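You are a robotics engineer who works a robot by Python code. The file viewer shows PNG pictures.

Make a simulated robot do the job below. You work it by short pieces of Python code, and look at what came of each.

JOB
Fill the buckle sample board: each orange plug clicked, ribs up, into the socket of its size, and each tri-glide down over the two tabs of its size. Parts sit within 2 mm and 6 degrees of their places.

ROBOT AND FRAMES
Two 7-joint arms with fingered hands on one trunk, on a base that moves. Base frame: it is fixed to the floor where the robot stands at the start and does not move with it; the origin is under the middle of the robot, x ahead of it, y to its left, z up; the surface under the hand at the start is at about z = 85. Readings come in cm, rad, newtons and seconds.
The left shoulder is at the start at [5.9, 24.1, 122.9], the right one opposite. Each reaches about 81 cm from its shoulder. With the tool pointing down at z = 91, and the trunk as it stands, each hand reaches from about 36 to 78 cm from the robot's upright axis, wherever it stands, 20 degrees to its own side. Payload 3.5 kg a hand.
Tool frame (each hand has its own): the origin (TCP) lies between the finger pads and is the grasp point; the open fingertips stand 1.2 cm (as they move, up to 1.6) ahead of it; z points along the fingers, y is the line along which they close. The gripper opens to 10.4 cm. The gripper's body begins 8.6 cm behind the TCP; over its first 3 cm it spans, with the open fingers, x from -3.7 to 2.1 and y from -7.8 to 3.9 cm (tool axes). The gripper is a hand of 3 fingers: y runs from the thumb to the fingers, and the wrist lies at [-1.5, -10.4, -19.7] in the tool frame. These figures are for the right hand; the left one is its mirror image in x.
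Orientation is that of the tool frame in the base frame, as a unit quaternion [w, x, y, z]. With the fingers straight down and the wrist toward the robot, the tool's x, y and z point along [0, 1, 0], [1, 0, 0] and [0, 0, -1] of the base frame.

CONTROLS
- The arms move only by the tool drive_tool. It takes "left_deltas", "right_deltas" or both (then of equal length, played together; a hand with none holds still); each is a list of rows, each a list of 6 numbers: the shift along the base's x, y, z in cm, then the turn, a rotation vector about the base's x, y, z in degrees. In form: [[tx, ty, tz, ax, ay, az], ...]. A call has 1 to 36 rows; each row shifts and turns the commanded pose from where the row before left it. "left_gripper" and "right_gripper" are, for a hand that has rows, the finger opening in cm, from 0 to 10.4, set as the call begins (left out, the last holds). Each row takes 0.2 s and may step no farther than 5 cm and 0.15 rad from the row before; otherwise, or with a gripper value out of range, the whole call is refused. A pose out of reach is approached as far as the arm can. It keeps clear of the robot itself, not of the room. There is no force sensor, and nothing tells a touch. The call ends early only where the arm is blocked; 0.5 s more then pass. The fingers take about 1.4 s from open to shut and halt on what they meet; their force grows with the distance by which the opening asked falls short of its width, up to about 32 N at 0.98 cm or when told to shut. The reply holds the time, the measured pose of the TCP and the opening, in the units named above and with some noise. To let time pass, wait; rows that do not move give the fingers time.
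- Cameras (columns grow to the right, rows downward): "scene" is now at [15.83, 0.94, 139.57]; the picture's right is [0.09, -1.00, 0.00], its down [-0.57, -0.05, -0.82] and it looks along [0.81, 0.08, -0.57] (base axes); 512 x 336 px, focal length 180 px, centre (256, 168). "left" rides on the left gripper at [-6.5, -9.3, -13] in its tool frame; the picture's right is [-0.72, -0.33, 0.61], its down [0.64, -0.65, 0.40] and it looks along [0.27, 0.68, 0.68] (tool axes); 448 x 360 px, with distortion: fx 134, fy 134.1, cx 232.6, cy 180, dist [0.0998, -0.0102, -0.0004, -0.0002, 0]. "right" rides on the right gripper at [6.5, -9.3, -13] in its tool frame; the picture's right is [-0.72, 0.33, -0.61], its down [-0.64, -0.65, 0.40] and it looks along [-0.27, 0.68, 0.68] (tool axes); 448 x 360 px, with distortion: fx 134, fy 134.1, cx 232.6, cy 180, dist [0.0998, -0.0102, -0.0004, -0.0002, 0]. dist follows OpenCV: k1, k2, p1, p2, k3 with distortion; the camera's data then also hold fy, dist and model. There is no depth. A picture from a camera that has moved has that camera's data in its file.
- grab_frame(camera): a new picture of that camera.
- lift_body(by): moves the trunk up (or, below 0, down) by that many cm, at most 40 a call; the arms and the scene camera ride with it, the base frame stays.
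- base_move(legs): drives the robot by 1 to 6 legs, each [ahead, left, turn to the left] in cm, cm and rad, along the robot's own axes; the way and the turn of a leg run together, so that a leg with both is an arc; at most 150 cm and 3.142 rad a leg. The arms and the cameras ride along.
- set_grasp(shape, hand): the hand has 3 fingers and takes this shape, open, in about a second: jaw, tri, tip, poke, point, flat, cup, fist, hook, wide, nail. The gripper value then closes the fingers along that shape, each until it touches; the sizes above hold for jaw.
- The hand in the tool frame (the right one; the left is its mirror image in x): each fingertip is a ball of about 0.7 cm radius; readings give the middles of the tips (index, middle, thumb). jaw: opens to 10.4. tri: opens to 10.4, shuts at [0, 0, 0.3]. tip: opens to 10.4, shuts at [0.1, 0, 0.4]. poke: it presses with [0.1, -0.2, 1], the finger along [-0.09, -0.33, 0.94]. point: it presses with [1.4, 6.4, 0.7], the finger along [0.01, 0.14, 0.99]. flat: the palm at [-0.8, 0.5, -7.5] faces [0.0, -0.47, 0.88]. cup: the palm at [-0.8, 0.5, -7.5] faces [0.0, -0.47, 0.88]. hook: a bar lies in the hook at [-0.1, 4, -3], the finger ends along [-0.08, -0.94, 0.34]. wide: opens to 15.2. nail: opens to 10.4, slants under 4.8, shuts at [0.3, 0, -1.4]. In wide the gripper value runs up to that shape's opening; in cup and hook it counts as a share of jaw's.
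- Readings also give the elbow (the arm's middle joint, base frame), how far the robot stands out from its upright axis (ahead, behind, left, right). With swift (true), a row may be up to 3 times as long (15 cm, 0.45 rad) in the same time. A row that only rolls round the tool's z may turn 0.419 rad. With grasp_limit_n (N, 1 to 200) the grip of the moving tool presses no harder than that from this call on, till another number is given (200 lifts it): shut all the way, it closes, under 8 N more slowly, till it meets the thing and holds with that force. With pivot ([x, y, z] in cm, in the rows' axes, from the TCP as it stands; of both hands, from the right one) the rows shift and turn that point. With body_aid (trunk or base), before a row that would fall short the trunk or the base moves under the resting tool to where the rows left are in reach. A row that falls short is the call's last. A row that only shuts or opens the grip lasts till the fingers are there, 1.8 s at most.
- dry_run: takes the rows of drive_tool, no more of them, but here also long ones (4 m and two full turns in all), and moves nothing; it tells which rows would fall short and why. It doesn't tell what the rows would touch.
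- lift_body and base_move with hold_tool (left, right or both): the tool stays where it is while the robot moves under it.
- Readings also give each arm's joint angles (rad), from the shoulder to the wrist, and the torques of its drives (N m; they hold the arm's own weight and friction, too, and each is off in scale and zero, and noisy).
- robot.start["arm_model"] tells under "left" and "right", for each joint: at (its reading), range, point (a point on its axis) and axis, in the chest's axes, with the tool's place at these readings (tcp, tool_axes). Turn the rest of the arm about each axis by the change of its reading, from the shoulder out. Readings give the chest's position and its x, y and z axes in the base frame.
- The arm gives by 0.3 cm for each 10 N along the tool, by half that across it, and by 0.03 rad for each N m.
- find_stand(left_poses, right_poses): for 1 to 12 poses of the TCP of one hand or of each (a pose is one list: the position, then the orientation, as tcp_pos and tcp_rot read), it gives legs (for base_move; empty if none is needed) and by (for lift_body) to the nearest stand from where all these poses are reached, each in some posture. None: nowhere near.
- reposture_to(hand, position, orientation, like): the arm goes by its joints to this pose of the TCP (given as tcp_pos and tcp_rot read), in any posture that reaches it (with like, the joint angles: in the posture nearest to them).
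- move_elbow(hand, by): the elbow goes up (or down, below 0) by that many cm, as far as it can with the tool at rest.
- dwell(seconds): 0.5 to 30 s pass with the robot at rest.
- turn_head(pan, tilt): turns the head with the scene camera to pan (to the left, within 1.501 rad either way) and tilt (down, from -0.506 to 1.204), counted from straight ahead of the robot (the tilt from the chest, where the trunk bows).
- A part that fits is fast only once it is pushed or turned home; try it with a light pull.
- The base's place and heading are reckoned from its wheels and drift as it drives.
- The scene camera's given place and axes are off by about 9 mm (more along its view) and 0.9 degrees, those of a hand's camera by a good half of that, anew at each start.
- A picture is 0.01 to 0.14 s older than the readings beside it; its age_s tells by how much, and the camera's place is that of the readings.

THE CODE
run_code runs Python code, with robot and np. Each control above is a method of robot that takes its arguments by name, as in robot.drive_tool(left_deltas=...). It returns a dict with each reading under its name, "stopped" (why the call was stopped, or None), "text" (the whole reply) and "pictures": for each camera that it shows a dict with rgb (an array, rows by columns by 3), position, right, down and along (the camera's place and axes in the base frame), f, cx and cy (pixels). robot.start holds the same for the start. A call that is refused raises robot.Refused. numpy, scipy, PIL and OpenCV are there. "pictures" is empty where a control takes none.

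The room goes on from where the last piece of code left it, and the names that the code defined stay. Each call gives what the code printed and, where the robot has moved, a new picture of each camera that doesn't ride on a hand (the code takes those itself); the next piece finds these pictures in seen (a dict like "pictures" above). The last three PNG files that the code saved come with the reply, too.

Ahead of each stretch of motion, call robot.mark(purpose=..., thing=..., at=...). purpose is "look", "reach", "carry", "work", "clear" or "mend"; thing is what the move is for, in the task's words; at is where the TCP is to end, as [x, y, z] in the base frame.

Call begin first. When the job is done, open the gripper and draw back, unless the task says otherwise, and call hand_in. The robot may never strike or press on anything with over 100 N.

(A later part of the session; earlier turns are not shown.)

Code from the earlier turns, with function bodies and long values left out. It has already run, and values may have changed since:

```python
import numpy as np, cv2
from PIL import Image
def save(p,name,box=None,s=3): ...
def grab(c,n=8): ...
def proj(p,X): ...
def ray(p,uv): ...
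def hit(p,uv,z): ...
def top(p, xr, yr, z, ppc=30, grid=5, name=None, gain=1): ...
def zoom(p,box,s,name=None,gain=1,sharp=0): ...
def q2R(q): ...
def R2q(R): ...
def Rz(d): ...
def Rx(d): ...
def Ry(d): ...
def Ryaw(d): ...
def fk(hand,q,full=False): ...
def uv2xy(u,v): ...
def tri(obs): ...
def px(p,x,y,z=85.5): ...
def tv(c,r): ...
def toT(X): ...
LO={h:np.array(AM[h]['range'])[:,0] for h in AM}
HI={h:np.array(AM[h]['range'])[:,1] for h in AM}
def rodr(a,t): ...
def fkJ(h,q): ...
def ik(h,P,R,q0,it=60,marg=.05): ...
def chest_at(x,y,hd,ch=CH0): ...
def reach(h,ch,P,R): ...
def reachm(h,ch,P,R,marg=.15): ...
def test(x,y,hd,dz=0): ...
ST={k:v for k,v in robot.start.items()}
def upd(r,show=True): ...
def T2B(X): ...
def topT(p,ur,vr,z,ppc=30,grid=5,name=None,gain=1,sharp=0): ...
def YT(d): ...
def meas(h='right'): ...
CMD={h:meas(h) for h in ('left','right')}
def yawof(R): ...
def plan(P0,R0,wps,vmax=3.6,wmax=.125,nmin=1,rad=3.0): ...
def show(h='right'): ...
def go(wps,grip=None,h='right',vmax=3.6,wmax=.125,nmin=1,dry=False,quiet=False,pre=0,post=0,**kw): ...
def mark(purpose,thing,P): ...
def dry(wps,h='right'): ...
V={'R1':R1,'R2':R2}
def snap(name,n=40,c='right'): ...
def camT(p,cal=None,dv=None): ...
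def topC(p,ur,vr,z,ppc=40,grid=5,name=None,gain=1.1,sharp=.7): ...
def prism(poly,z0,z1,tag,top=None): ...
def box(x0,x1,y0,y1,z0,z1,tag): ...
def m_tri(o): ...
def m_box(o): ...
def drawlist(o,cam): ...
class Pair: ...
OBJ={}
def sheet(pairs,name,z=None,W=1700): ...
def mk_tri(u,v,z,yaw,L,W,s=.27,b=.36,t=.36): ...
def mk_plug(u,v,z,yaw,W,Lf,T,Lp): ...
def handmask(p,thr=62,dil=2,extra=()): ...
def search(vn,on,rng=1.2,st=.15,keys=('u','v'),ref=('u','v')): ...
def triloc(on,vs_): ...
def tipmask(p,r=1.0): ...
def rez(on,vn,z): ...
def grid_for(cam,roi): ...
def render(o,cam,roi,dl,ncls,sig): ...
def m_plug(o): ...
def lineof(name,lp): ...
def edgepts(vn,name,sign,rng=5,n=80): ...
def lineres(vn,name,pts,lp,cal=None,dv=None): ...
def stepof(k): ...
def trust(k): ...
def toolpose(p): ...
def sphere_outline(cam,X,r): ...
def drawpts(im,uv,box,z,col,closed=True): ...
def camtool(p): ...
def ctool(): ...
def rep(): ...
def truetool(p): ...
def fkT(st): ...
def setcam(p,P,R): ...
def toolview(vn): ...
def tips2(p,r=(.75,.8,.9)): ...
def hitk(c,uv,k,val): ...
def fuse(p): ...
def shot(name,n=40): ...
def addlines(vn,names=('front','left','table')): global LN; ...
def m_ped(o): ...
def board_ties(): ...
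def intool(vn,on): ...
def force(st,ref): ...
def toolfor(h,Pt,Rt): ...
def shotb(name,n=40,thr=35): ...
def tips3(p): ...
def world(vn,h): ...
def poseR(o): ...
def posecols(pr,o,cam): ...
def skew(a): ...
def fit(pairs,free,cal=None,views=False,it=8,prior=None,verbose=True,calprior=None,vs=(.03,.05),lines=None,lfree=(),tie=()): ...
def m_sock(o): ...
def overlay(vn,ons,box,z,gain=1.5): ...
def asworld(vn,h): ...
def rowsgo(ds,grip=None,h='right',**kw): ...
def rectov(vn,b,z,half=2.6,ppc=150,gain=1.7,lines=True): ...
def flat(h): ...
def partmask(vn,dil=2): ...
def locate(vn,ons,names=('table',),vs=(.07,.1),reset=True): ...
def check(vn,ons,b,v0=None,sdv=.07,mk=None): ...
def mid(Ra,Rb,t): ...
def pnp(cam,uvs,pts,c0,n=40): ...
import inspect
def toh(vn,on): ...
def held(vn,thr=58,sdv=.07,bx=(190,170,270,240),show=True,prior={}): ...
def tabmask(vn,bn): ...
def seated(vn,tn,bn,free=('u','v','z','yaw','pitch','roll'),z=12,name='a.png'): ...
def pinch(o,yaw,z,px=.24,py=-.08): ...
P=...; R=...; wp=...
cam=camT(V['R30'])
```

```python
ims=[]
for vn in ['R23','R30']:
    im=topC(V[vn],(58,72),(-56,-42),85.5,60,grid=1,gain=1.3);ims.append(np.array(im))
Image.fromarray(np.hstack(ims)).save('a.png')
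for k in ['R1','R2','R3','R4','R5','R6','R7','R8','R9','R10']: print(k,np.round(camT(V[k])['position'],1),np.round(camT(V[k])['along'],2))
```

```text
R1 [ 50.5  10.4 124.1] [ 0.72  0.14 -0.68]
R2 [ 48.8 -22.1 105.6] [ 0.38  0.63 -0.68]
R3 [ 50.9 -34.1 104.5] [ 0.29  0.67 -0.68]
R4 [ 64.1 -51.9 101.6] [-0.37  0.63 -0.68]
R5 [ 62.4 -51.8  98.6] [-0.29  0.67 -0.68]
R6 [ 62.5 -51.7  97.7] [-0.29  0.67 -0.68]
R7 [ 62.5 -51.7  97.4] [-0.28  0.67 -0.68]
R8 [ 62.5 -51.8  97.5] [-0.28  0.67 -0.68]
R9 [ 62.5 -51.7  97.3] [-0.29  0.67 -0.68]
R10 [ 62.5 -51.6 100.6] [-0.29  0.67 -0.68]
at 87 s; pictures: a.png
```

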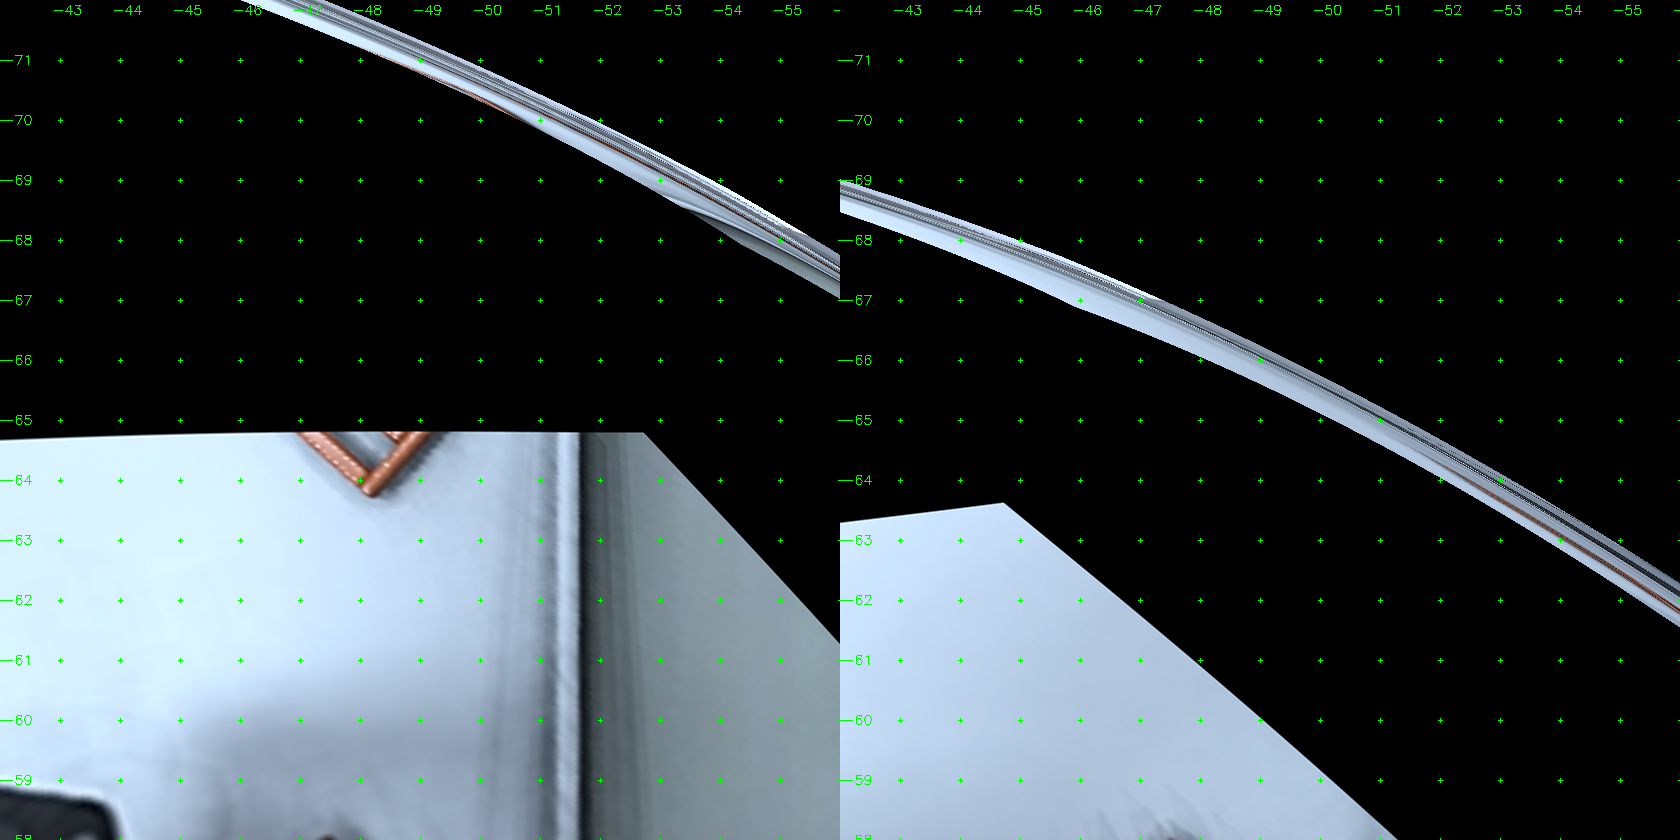

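```python
P,R=pinch(OBJ['t25'],OBJ['t25']['yaw'],86.2);print(P)
go([((48.5,22.5,88.2),CMD['right'][1])],vmax=1.5,quiet=True)
mark('reach','25 mm tri-glide',(P[0],P[1],84.8))
go([((49.5,17,90.5),YT(82)),((56,-15,91),YT(22)),((63.5,-42.5,89.8),YT(-35)),(P,R)],grip=3.3,vmax=4.2,wmax=.135)
p=shotb('R42',thr=58)
Image.fromarray(np.clip(V['R42']['rgb'],0,255).astype(np.uint8)).resize((1344,1080),Image.BICUBIC).save('b.png')
bx=(190,170,270,240)
Image.fromarray(np.hstack([zoom(V['R42'],bx,11,None,1.7,1),overlay('R42',[('t25',(0,255,0))],bx,11,1.7)])).save('a.png')
```

```text
[ 65.44190551 -48.03754452  86.2       ]
t 91.9 stop None P [ 65.51 -47.93  86.04] yaw -42.2 err [ 0.06  0.11 -0.16] [0.4 0.2 0.1] open 3.32
at 92 s; pictures: scene, b.png, a.png
```

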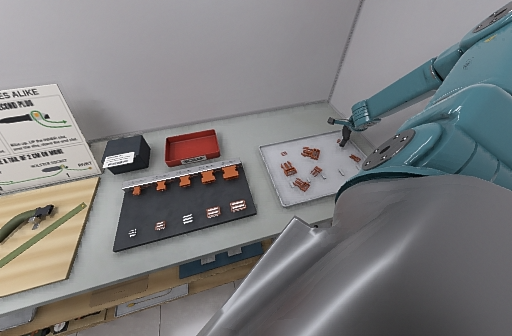

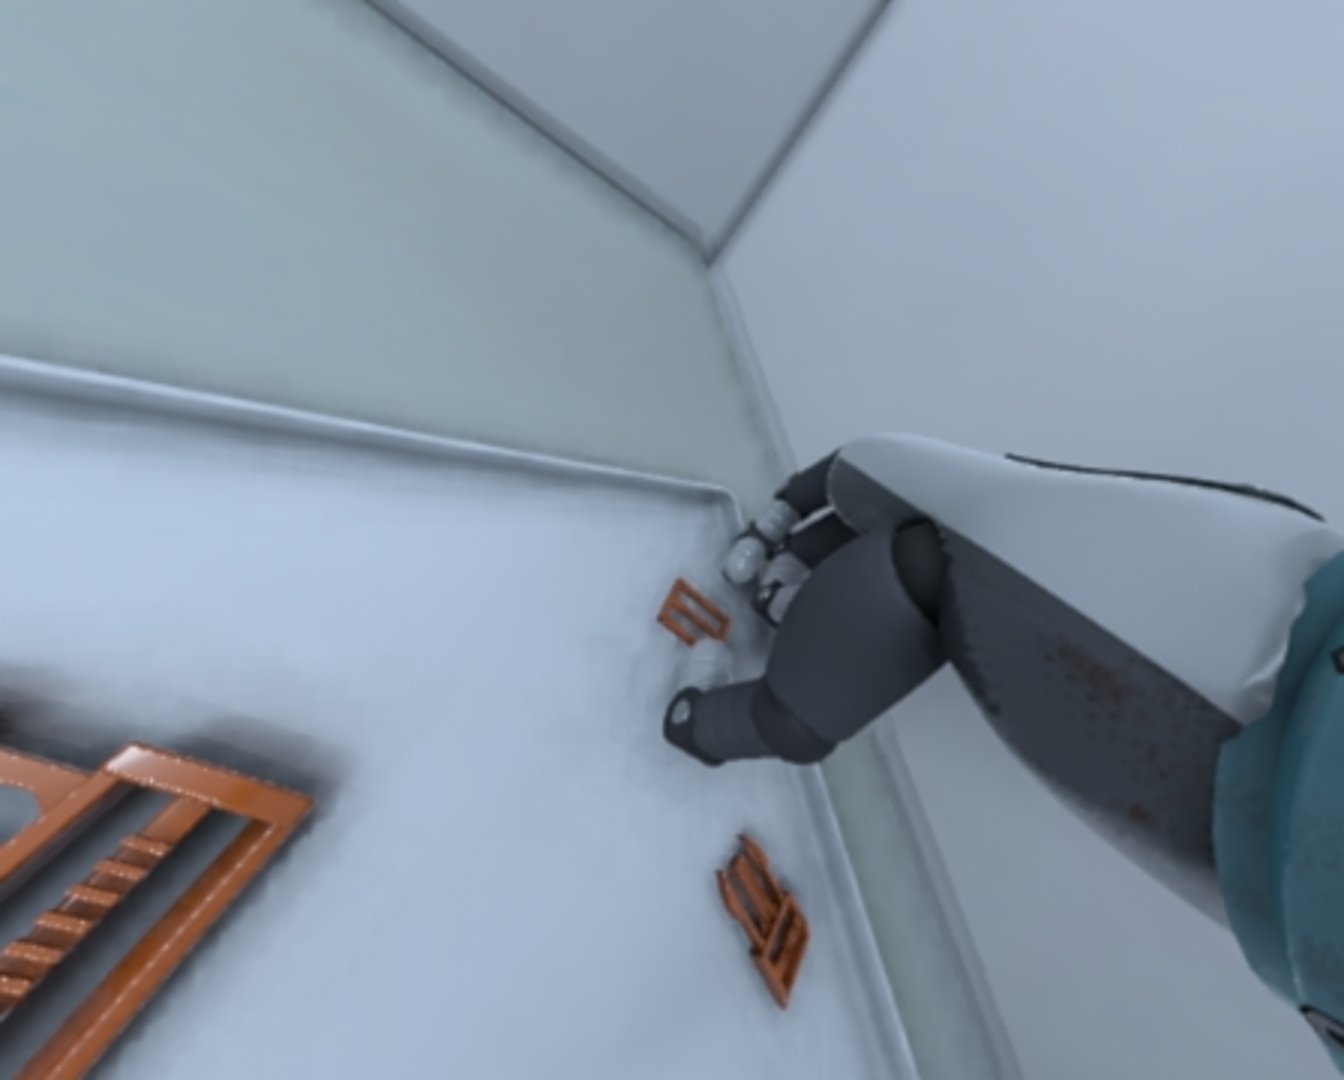

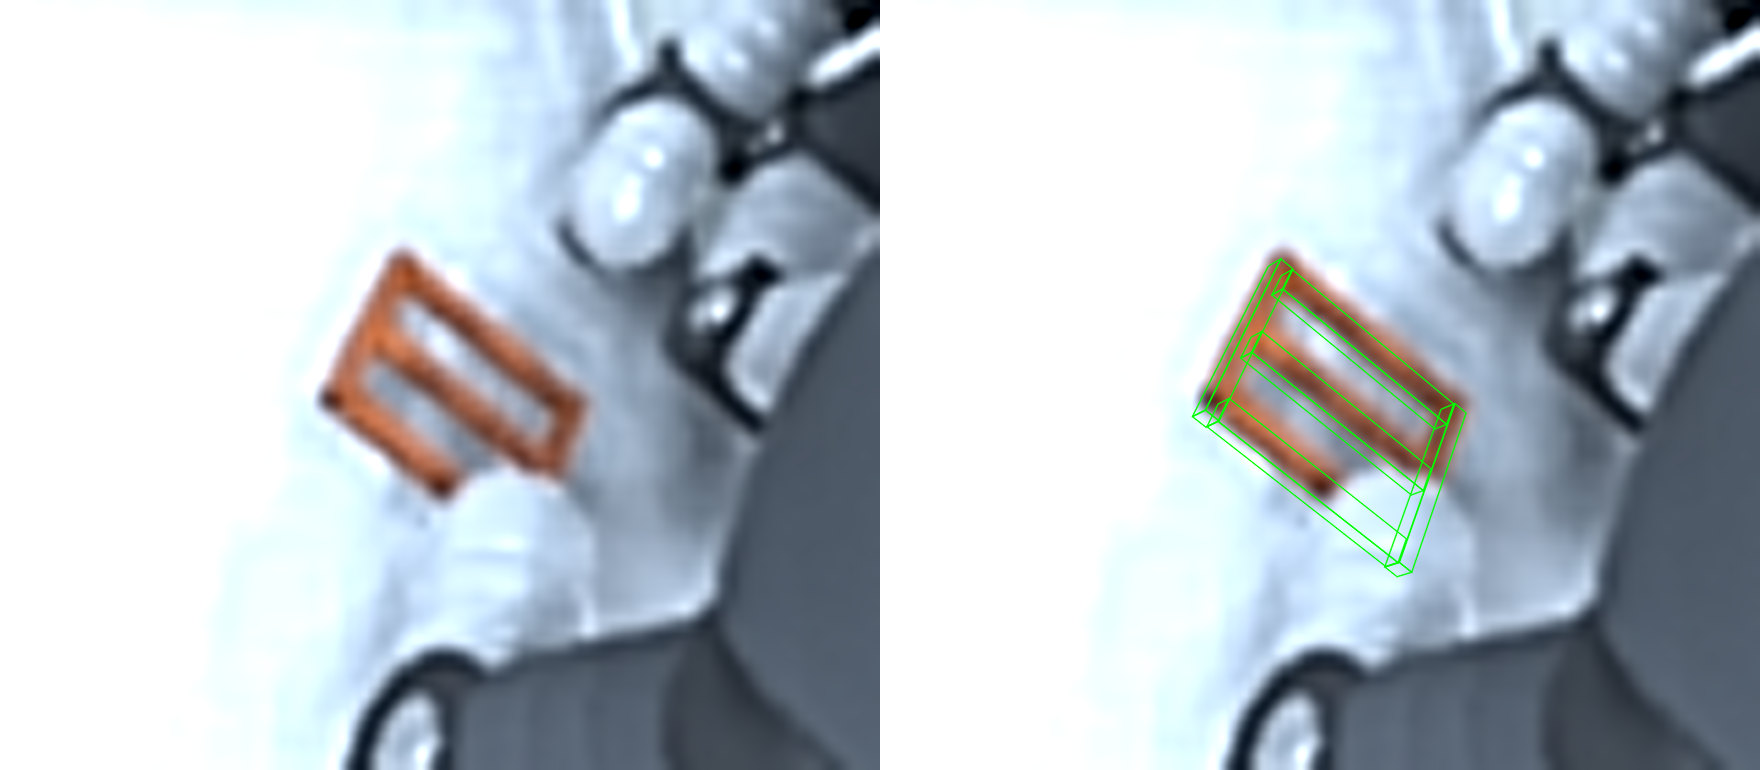

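```python
locate('R42',['t25','p15'],names=())
OBJ['tmp']=dict(OBJ['t25'])
fit([Pair('R42','tmp')],{'tmp':['u','v','yaw']},it=6)
print(intool('R42','tmp'),ST['right_fingertips'],OBJ['t25'])
```

```text
R42 [-0.03  0.07  0.04 -0.   -0.04 -0.03]; cost 131.2 rms [('R42', 't25', 3.2), ('R42', 'p15', 5.0)]
tool [ 65.5  -48.    85.98] minus cmd [ 0.06  0.04 -0.22]
tmp u=65.60(0.04) v=-47.88(0.04) yaw=-42.21(1.30)
cost 13.7 rms [('R42', 'tmp', 2.8)]
[ 0.15170208 -0.00378914  0.37467835] [[0.31, 2.32, -1.3], [-0.87, -0.45, -4.79], [0.15, -2.47, -1.54]] {'m': 'tri', 'u': 65.54404875282229, 'v': -47.8060995791555, 'z': 85.6098182644907, 'yaw': -42.248181544118125, 'pitch': 0, 'roll': 0, 'L': 3.0805904667083075, 'W': 2.215911369936718, 's': 0.19506798267143868, 'b': 0.307168257436926, 'c': 0.30599123680822743, 't': 0.26, 'tb': 0.22}
at 92 s; pictures: none, as the robot has not moved
```

```python
P=CMD['right'][0]+[.04,-.03,0];P[2]=84.72
go([(P,CMD['right'][1])],vmax=.7,post=1)
print(force(ST,V['R42']['st']),ST['right_fingertips'])
p=shotb('R43',thr=58);locate('R43',['tmp','p15'],names=())
print(intool('R43','tmp'))
bx=(190,170,270,240)
Image.fromarray(np.hstack([zoom(V['R43'],bx,11,None,1.3,1),overlay('R43',[('tmp',(0,255,0))],bx,11,1.3)])).save('a.png')
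```

```text
t 93.0 stop None P [ 65.41 -47.95  84.75] yaw -42.1 err [-0.07  0.11  0.03] [0.3 0.1 0.2] open 3.32
[ 0.1 -0.3 -0.5] [[0.31, 2.32, -1.3], [-0.87, -0.45, -4.79], [0.15, -2.47, -1.54]]
R43 [-0.07 -0.01 -0.14 -0.04 -0.02  0.04]; cost 75.4 rms [('R43', 'tmp', 2.8), ('R43', 'p15', 3.5)]
tool [ 65.45 -47.91  84.8 ] minus cmd [-0.03  0.16  0.08]
[ 0.12090655  0.08593828 -0.80599887]
at 93 s; pictures: scene, a.png
```

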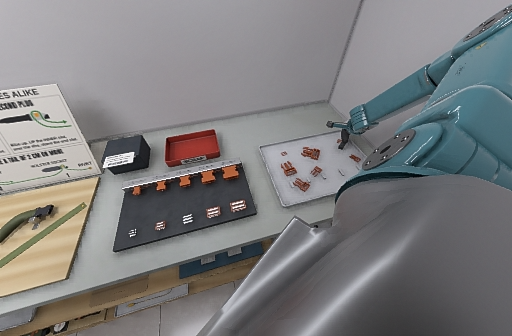

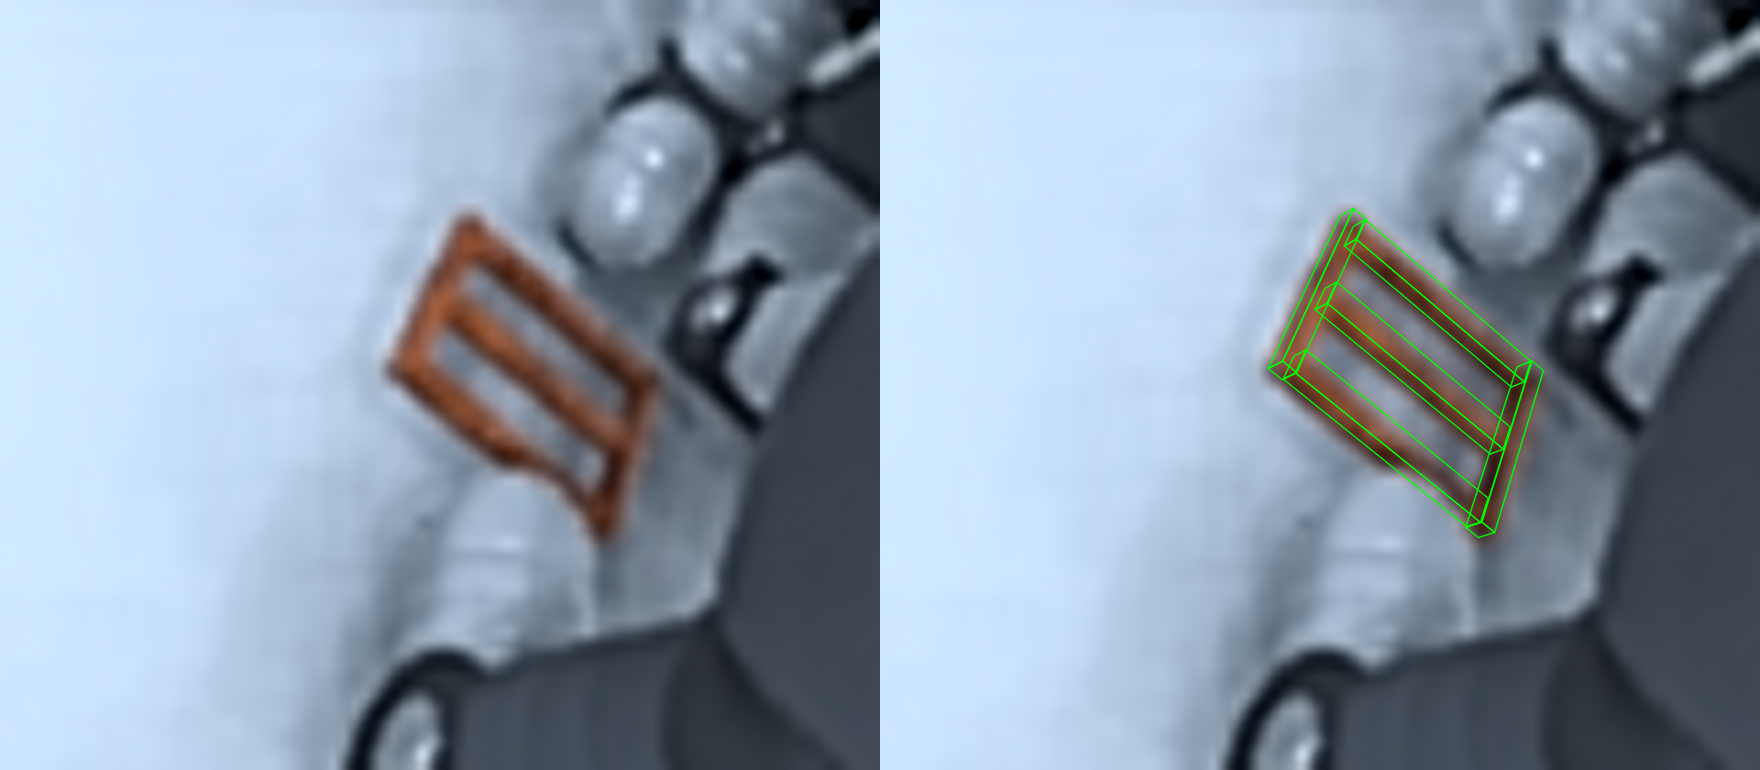

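```python
for k in ['R6','R7','R8','R9','R10','R13','R14','R24','R25']: print(k,np.round(truetool(V[k])[0],2),V[k]['st']['right_fingertips'])
rowsgo([[.05,-.15,-.1],[0,0,-.1]])
print(force(ST,V['R43']['st']),ST['right_fingertips'])
```

```text
R6 [ 60.71 -40.28  85.04] [[0.07, 3.13, -1.48], [-0.89, -0.38, -4.74], [0.15, -3.14, -1.39]]
R7 [ 60.76 -40.26  84.78] [[0.07, 3.13, -1.48], [-0.89, -0.38, -4.74], [0.15, -3.14, -1.39]]
R8 [ 60.81 -40.38  84.76] [[0.07, 3.13, -1.48], [-0.89, -0.38, -4.74], [0.08, -3.07, -1.48]]
R9 [ 60.73 -40.3   84.62] [[0.19, 2.39, -1.49], [-0.93, -0.44, -5.23], [0.25, -2.5, -1.49]]
R10 [ 60.71 -40.18  87.96] [[0.21, 2.39, -1.3], [-0.9, -0.43, -5.65], [0.25, -2.5, -1.49]]
R13 [54.77 -2.65 85.84] [[0.16, 1.85, -1.49], [-0.95, -0.4, -4.99], [0.16, -2.03, -1.46]]
R14 [54.71 -2.77 88.19] [[0.22, 1.74, -1.4], [-0.89, -0.41, -5.24], [0.16, -2.03, -1.46]]
R24 [ 53.43 -43.55  84.77] [[0.18, 1.77, -1.37], [-0.94, -0.35, -5.01], [0.26, -1.97, -1.44]]
R25 [ 51.69 -38.31  85.65] [[0.18, 1.77, -1.37], [-0.91, -0.37, -5.23], [0.26, -1.97, -1.44]]
t 93.6 stop None P [ 65.59 -48.17  84.67] yaw -42.0 err [0.06 0.04 0.15] [ 0.1 -0.1  0.2] open 3.27
[-0.7  1.4  3.5] [[0.19, 2.18, -1.47], [-0.87, -0.45, -4.79], [0.15, -2.47, -1.54]]
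at 94 s; pictures: scene
```

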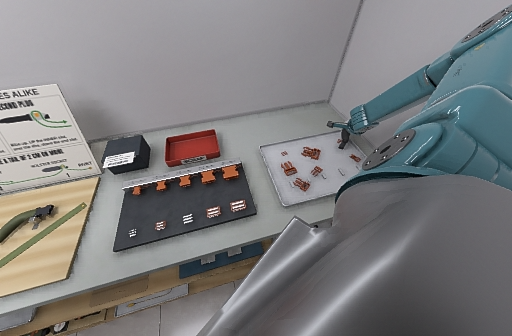

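```python
rowsgo([[0,0,0]],grip=0,grasp_limit_n=4)
print(ST['right_fingertips'])
OBJ['h']=toh('R43','tmp');OBJ['h']['z']+=.1;OBJ['h']['v']=-.1;OBJ['h']['u']-=.08
held('R44')
```

```text
t 95.1 stop None P [ 65.58 -48.27  84.68] yaw -42.3 err [ 0.05 -0.06  0.16] [-0.1 -0.3 -0.1] open 1.82
[[0.34, 1.48, -1.41], [-0.87, -0.39, -5.2], [0.29, -1.8, -1.49]]
h u=-0.26(0.06) v=-0.15(0.07) z=0.94(0.10) yaw=88.82(1.79) pitch=0.61(1.86) roll=0.13(2.09)
cost 13.0 rms [('R44h', 'h', 2.8)]
at 95 s; pictures: scene, a.png
```

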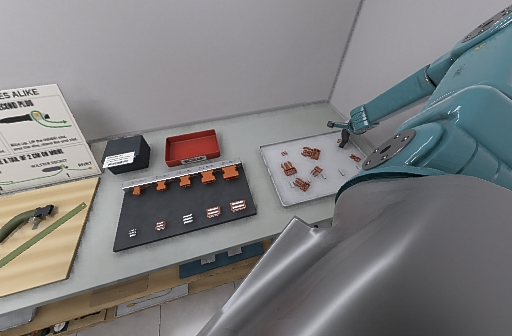

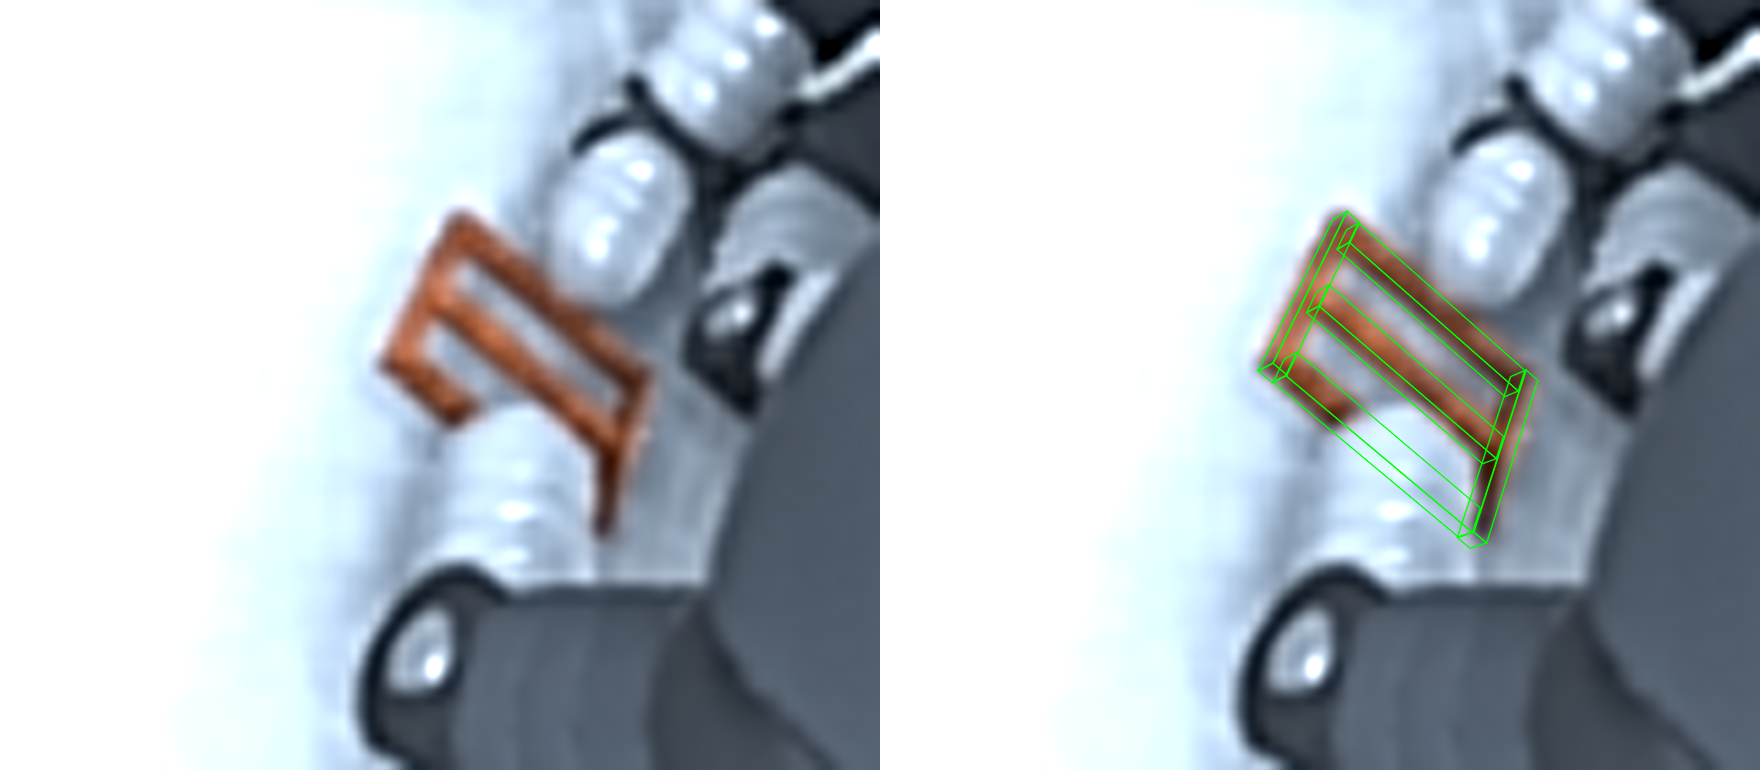

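```python
Pt,Rt=toolfor(dict(flat(OBJ['h']),z=.8),(51.4,-38.6,86.45),np.eye(3));print(Pt,yawof(Rt))
mark('carry','25 mm tri-glide',Pt)
P0,R0=CMD['right']
go([(P0+[0,0,1.0],R0),(P0+[-2,1.3,1.7],mid(R0,Rt,.15)),(Pt+[1.5,-1,.6],mid(R0,Rt,.92)),(Pt,Rt)],vmax=3.4,wmax=.14,grasp_limit_n=2.5)
print(ST['right_fingertips'])
held('R45')
locate('R45',['p20','p15'],names=())
print(world('R45',OBJ['h'])[::2])
bx=(190,170,270,240)
Image.fromarray(np.hstack([zoom(V['R45'],bx,11,None,1.5,1),overlay('R45',[(asworld('R45',OBJ['h']),(0,255,0)),('r38',(0,255,255))],bx,11,1.5)])).save('a.png')
```

```text
[ 51.55737573 -38.8522882   85.65      ] 1.1763596435211257
t 97.3 stop None P [ 51.66 -38.95  85.6 ] yaw 1.3 err [ 0.1  -0.09 -0.05] [-0.1 -0.2  0.1] open 1.92
[[0.34, 1.48, -1.41], [-0.92, -0.33, -5.34], [0.27, -1.93, -1.54]]
h u=-0.23(0.06) v=-0.21(0.07) z=0.99(0.09) yaw=91.02(1.45) pitch=2.39(1.60) roll=-2.58(1.74)
cost 18.5 rms [('R45h', 'h', 3.3)]
R45 [-0.17  0.04 -0.08 -0.01 -0.11 -0.04]; cost 66.0 rms [('R45', 'p20', 4.3), ('R45', 'p15', 0.2)]
tool [ 51.58 -38.76  85.53] minus cmd [ 0.02  0.1  -0.12]
(array([ 51.36223368, -38.53273468,  86.51581687]), array([ 2.39797188,  2.23416308, -2.67424511]))
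at 97 s; pictures: scene, a.png
```

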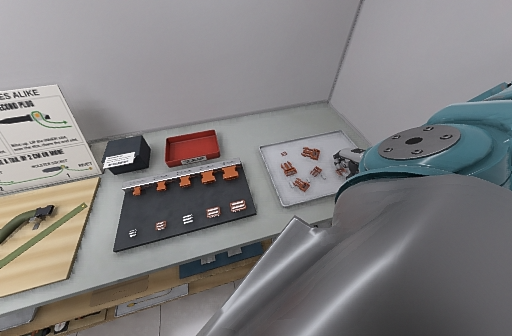

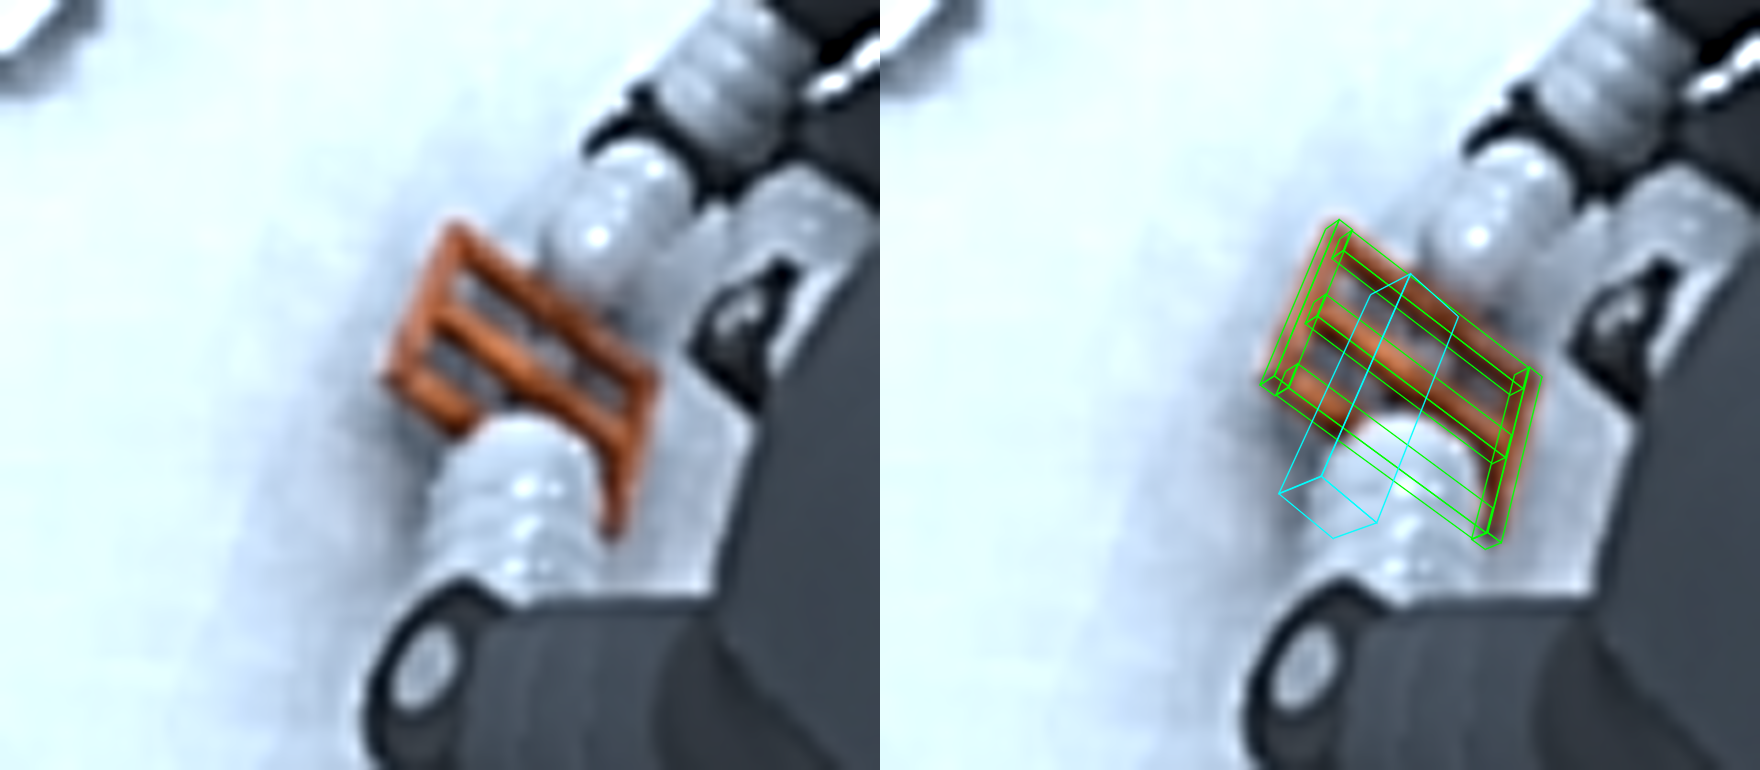

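```python
b=OBJ['b25'];print(b, ST['right_joint angles'],LO['right'],HI['right'])
Pt,Rt=toolfor(flat(OBJ['h']),(b['u'],b['v'],88.7),Rz(-.28));print(Pt,yawof(Rt))
P0,R0=CMD['right']
dry([(P0+[0,0,2],R0),((51,-25,89.5),R0),((50,-10,89.5),R0),((49,5,89.5),R0),(Pt,Rt),(Pt-[0,0,1.4],Rt)])
Pt2,Rt2=toolfor(flat(OBJ['h']),(b['u'],b['v'],88.7),Rz(179.72));print(Pt2,yawof(Rt2))
dry([(P0+[0,0,2],R0),((51,-25,89.5),YT(45)),((50,-10,89.5),YT(90)),((49,5,89.5),YT(140)),(Pt2,Rt2),(Pt2-[0,0,1.4],Rt2)])
```

```text
{'m': 'ped', 'u': 48.11269190580406, 'v': 14.724815451906514, 'z': 87.17721519964563, 'yaw': -0.2808927282485751, 'L': 2.5291484482042526, 'W': 2.3085796325696757, 'h': 0.8, 'tl': 2.421177719428983, 'tw': 0.3783101670647647, 'th': 0.8257958326960028, 'sp': 0.976201462962127, 'orange': False} [0.953, 2.122, -2.066, 2.143, -0.597, -0.417, 2.379] [-1.15192 -0.40143 -2.56563  0.03491 -2.86234 -2.00713 -3.00197] [2.96706 2.56563 2.56563 2.51327 2.86234 2.00713 3.00197]
[48.31855998 14.49330096 87.71209965] -1.3038247204487114
right hand would fall short: row 2, 3, 4, 5, 6 (row 2: joint 4 at its end (1 is at the shoulder); short by 2.4 cm and 0.0 rad; another posture of the arm reaches the last pose; with body_aid the robot looks for a place from which the rows are in reach)
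right fingertips at the last pose, as now bent (base frame): [[42.6, 29.8, 87.7], [41.2, 28.1, 91.6], [39.4, 28.7, 87.8]]
[47.90682383 14.95632995 87.71209965] 178.69617527955128
every row is in reach
right fingertips at the last pose, as now bent (base frame): [[39.4, 28.6, 87.7], [40.7, 30.3, 91.6], [42.6, 29.7, 87.8]]
at 97 s; pictures: scene
```

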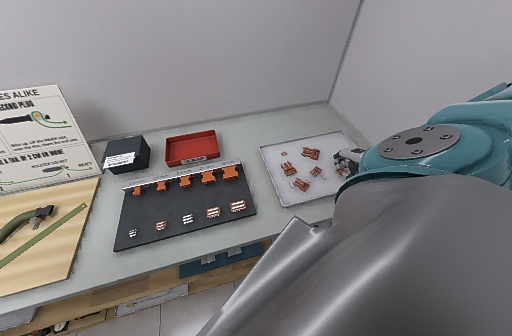

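```python
Pt,Rt=toolfor(flat(OBJ['h']),(b['u'],b['v'],88.7),Rz(-.28))
wp=[(P0+[0,0,1.5],R0),((54.5,-31,89.2),R0),((57,-20,89.5),R0),((56,-9,89.5),R0),((52.5,3,89.5),R0),((49,12.5,89.0),Rt),(Pt,Rt)]
go(wp,vmax=4.0,dry=True)
dry(wp+[(Pt-[0,0,1.4],Rt)])
```

```text
17 every row is in reach
right fingertips at the last pose, as now bent (base frame): [[42.6, 29.8, 89.1], [41.2, 28.1, 93.0], [39.4, 28.7, 89.2]]
every row is in reach
right fingertips at the last pose, as now bent (base frame): [[42.6, 29.8, 87.7], [41.2, 28.1, 91.6], [39.4, 28.7, 87.8]]
at 97 s; pictures: scene
```

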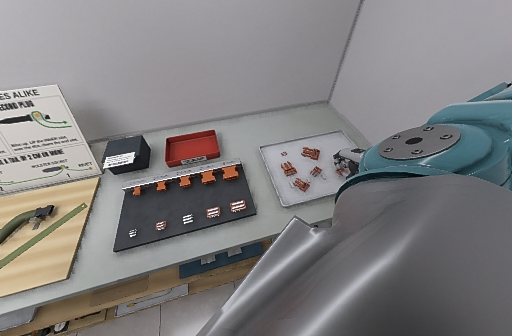

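```python
mark('carry','25 mm tri-glide',Pt-[0,0,1.3])
go(wp,vmax=4.0)
print(ST['right_fingertips'])
p=shotb('R46')
Image.fromarray(np.clip(V['R46']['rgb']*1.3,0,255).astype(np.uint8)).resize((1344,1080),Image.BICUBIC).save('b.png')
```

```text
t 101.2 stop None P [48.29 14.57 87.77] yaw -1.3 err [-0.03  0.08  0.06] [ 0.1 -0.1  0. ] open 1.92
[[0.34, 1.48, -1.41], [-0.92, -0.33, -5.34], [0.27, -1.93, -1.54]]
at 101 s; pictures: scene, b.png
```

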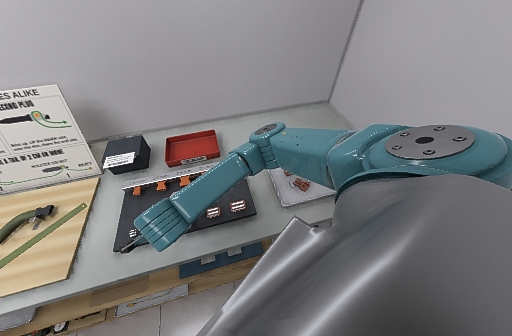

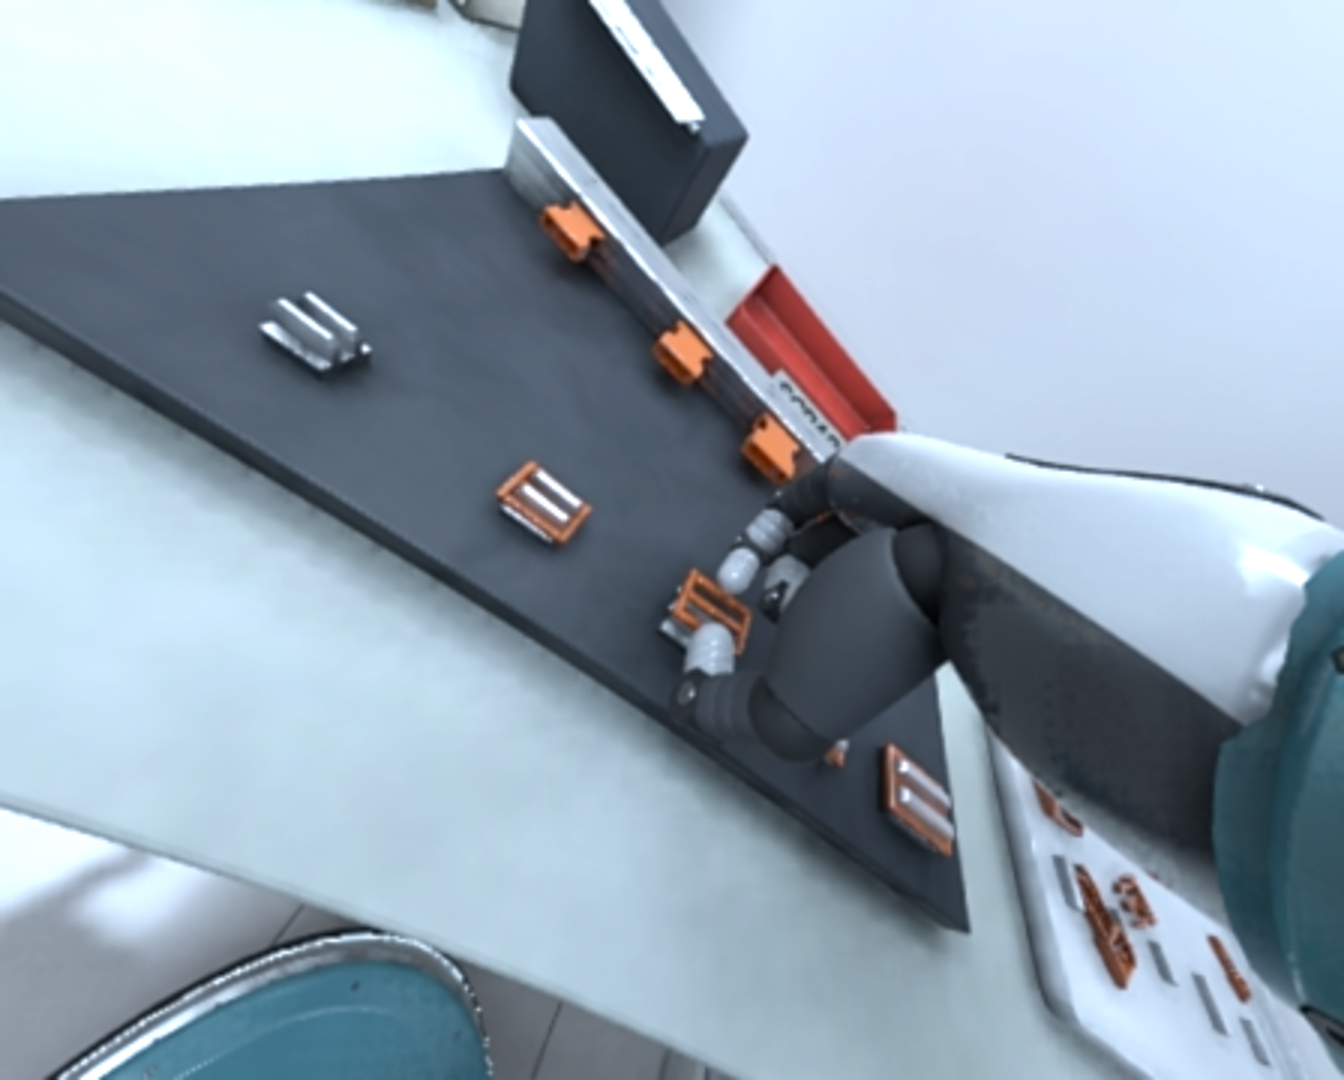

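```python
X,Rw,e=check('R46',['b25','b15','s20','s15','s25'],'b25')
b=OBJ['b20'];prs=[Pair(vn,'t20s',mask=tabmask(vn,'b20')) for vn in('R41','R46')]
OBJ['t20s'].update(pitch=0,roll=0)
fit(prs,{'t20s':['u','v','z','yaw','pitch','roll']},it=8)
sheet(prs,'b.png',z=10)
```

```text
lines [0.14]
R46 [-0.23  0.04  0.08  0.11  0.02 -0.03]; cost 155.9 rms [('R46', 'b25', 5.4), ('R46', 'b15', 6.5), ('R46', 's20', 4.7), ('R46', 's15', 4.5), ('R46', 's25', 4.4)]
tool [48.33 14.62 87.57] minus cmd [ 0.01  0.13 -0.15]
h u=-0.26(0.05) v=-0.23(0.06) z=1.03(0.08) yaw=90.70(1.10) pitch=1.91(1.28) roll=-5.10(1.45)
cost 17.6 rms [('R46h', 'h', 3.2)]
part [48.1  14.88 88.6 ] [-0.5  1.7 -5.1] minus target [-0.02  0.16  1.42]
t20s u=48.08(0.06) v=22.32(0.02) z=87.57(0.07) yaw=0.24(1.14) pitch=2.65(2.03) roll=0.95(1.68)
cost 26.9 rms [('R41', 't20s', 3.0), ('R46', 't20s', 3.4)]
at 101 s; pictures: a.png, b.png
```

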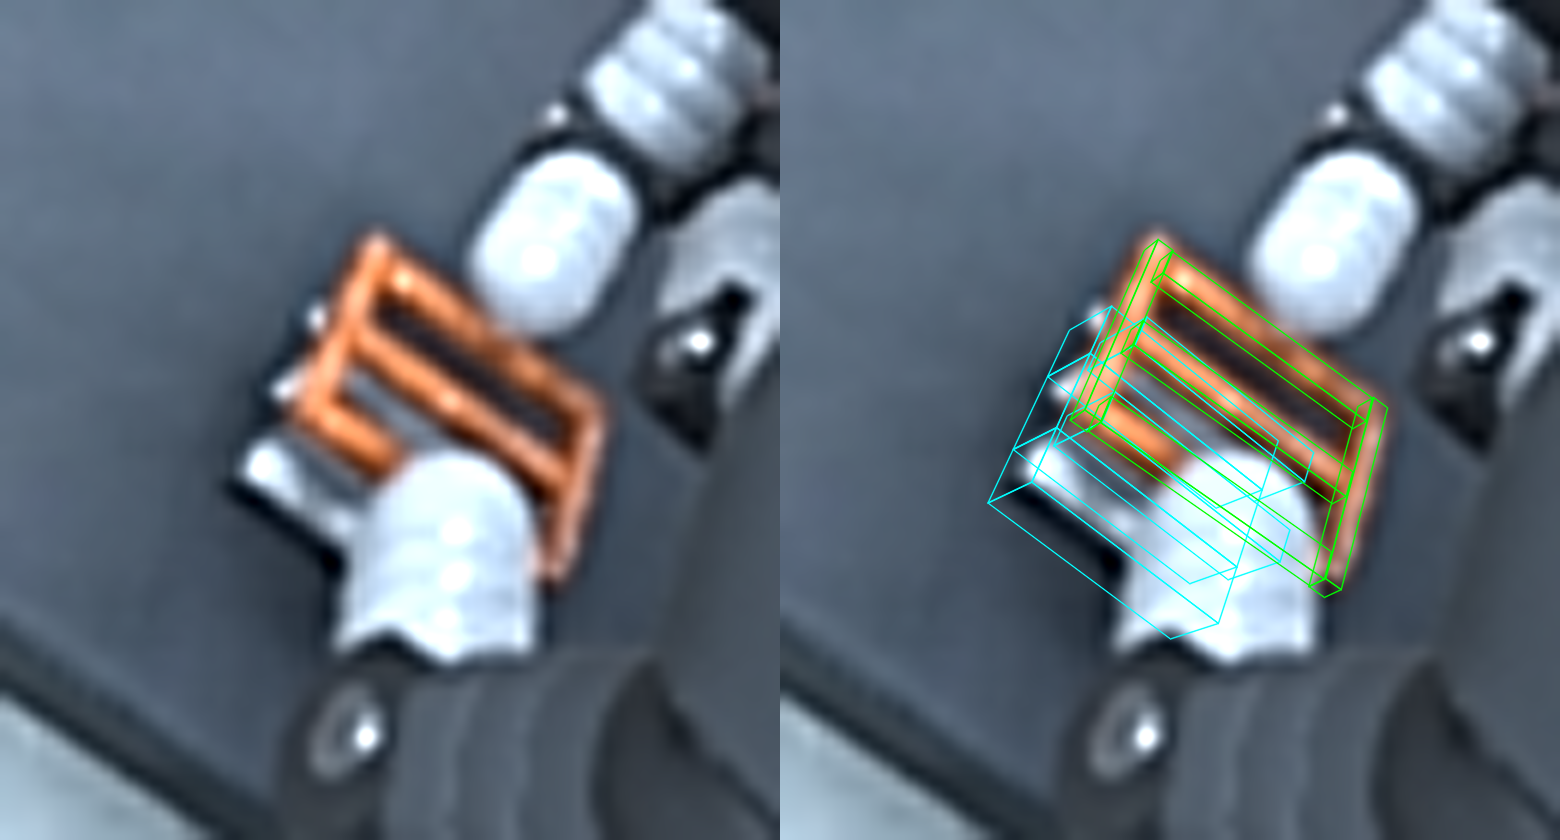

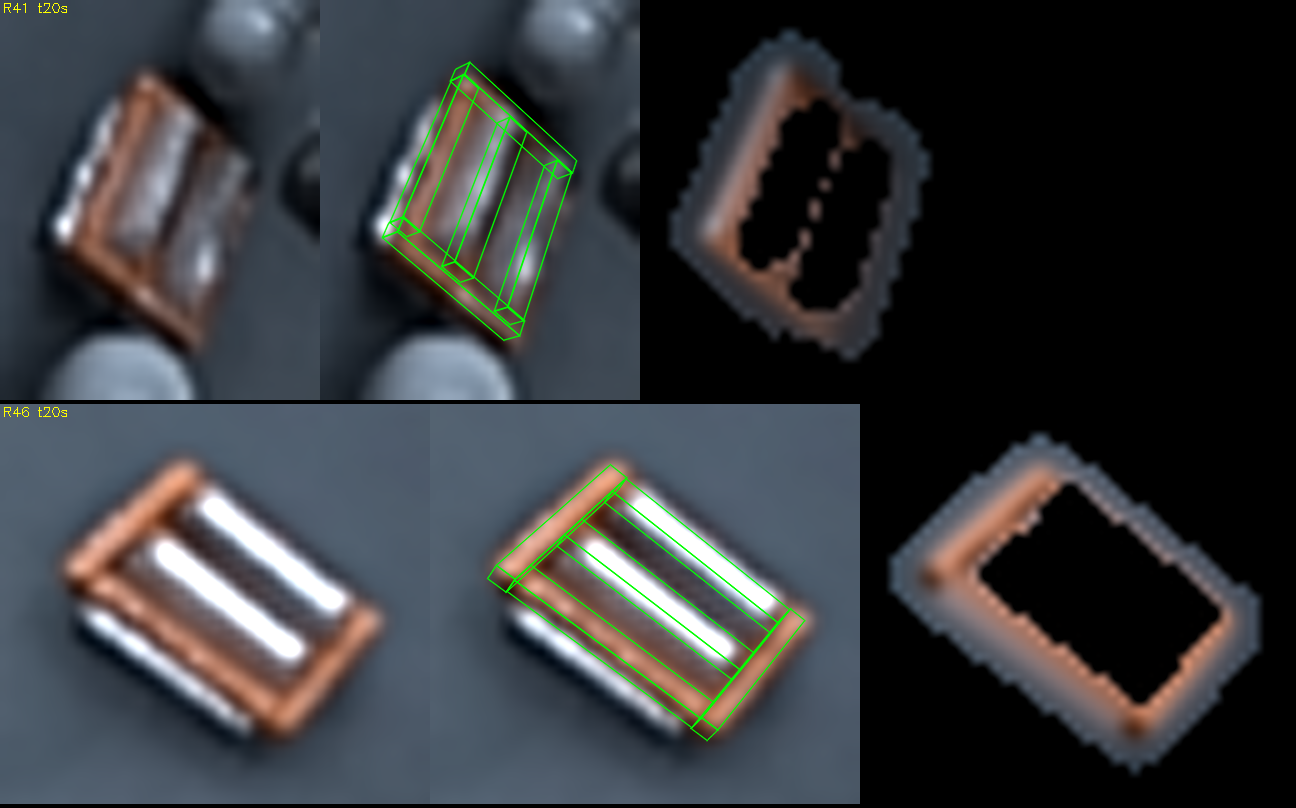

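```python
def zo(vn,on,half=26,z=11,ov=None,gain=1.3):
    o=OBJ[on];uv=proj(camT(V[vn]),np.array([o['u'],o['v'],o['z']+.2]));x,y=int(uv[0]),int(uv[1]);bx=(x-half,y-half,x+half,y+half)
    return zoom(V[vn],bx,z,None,gain,1) if ov is None else overlay(vn,ov,bx,z,gain)
r1=np.hstack([zo('R46','b15'),zo('R46','b20'),zo('R46','b38')])
r2=np.hstack([zo('R46','b15',ov=[('b15',(0,255,255))]),zo('R46','b20',ov=[('b20',(0,255,255))]),zo('R46','b38',ov=[('b38',(0,255,255))])])
Image.fromarray(np.vstack([r1,r2])).save('a.png')
r1=np.hstack([zo('R22','b32'),zo('R21','b32'),zo('R41','b20')])
r2=np.hstack([zo('R22','b32',ov=[('b32',(0,255,255))]),zo('R21','b32',ov=[('b32',(0,255,255))]),zo('R41','b20',ov=[('b20',(0,255,255))])])
Image.fromarray(np.vstack([r1,r2])).save('b.png')
print(OBJ['b15'])
```

```text
{'m': 'ped', 'u': 48.20168298019894, 'v': 29.73622547390666, 'z': 87.16233845696944, 'yaw': -0.28156766693876994, 'L': 1.5269353476445804, 'W': 1.683187017711082, 'h': 0.8, 'tl': 1.4586043985074513, 'tw': 0.26475199204871963, 'th': 0.8342601630700861, 'sp': 0.7016381611401792, 'orange': False}
at 101 s; pictures: a.png, b.png
```

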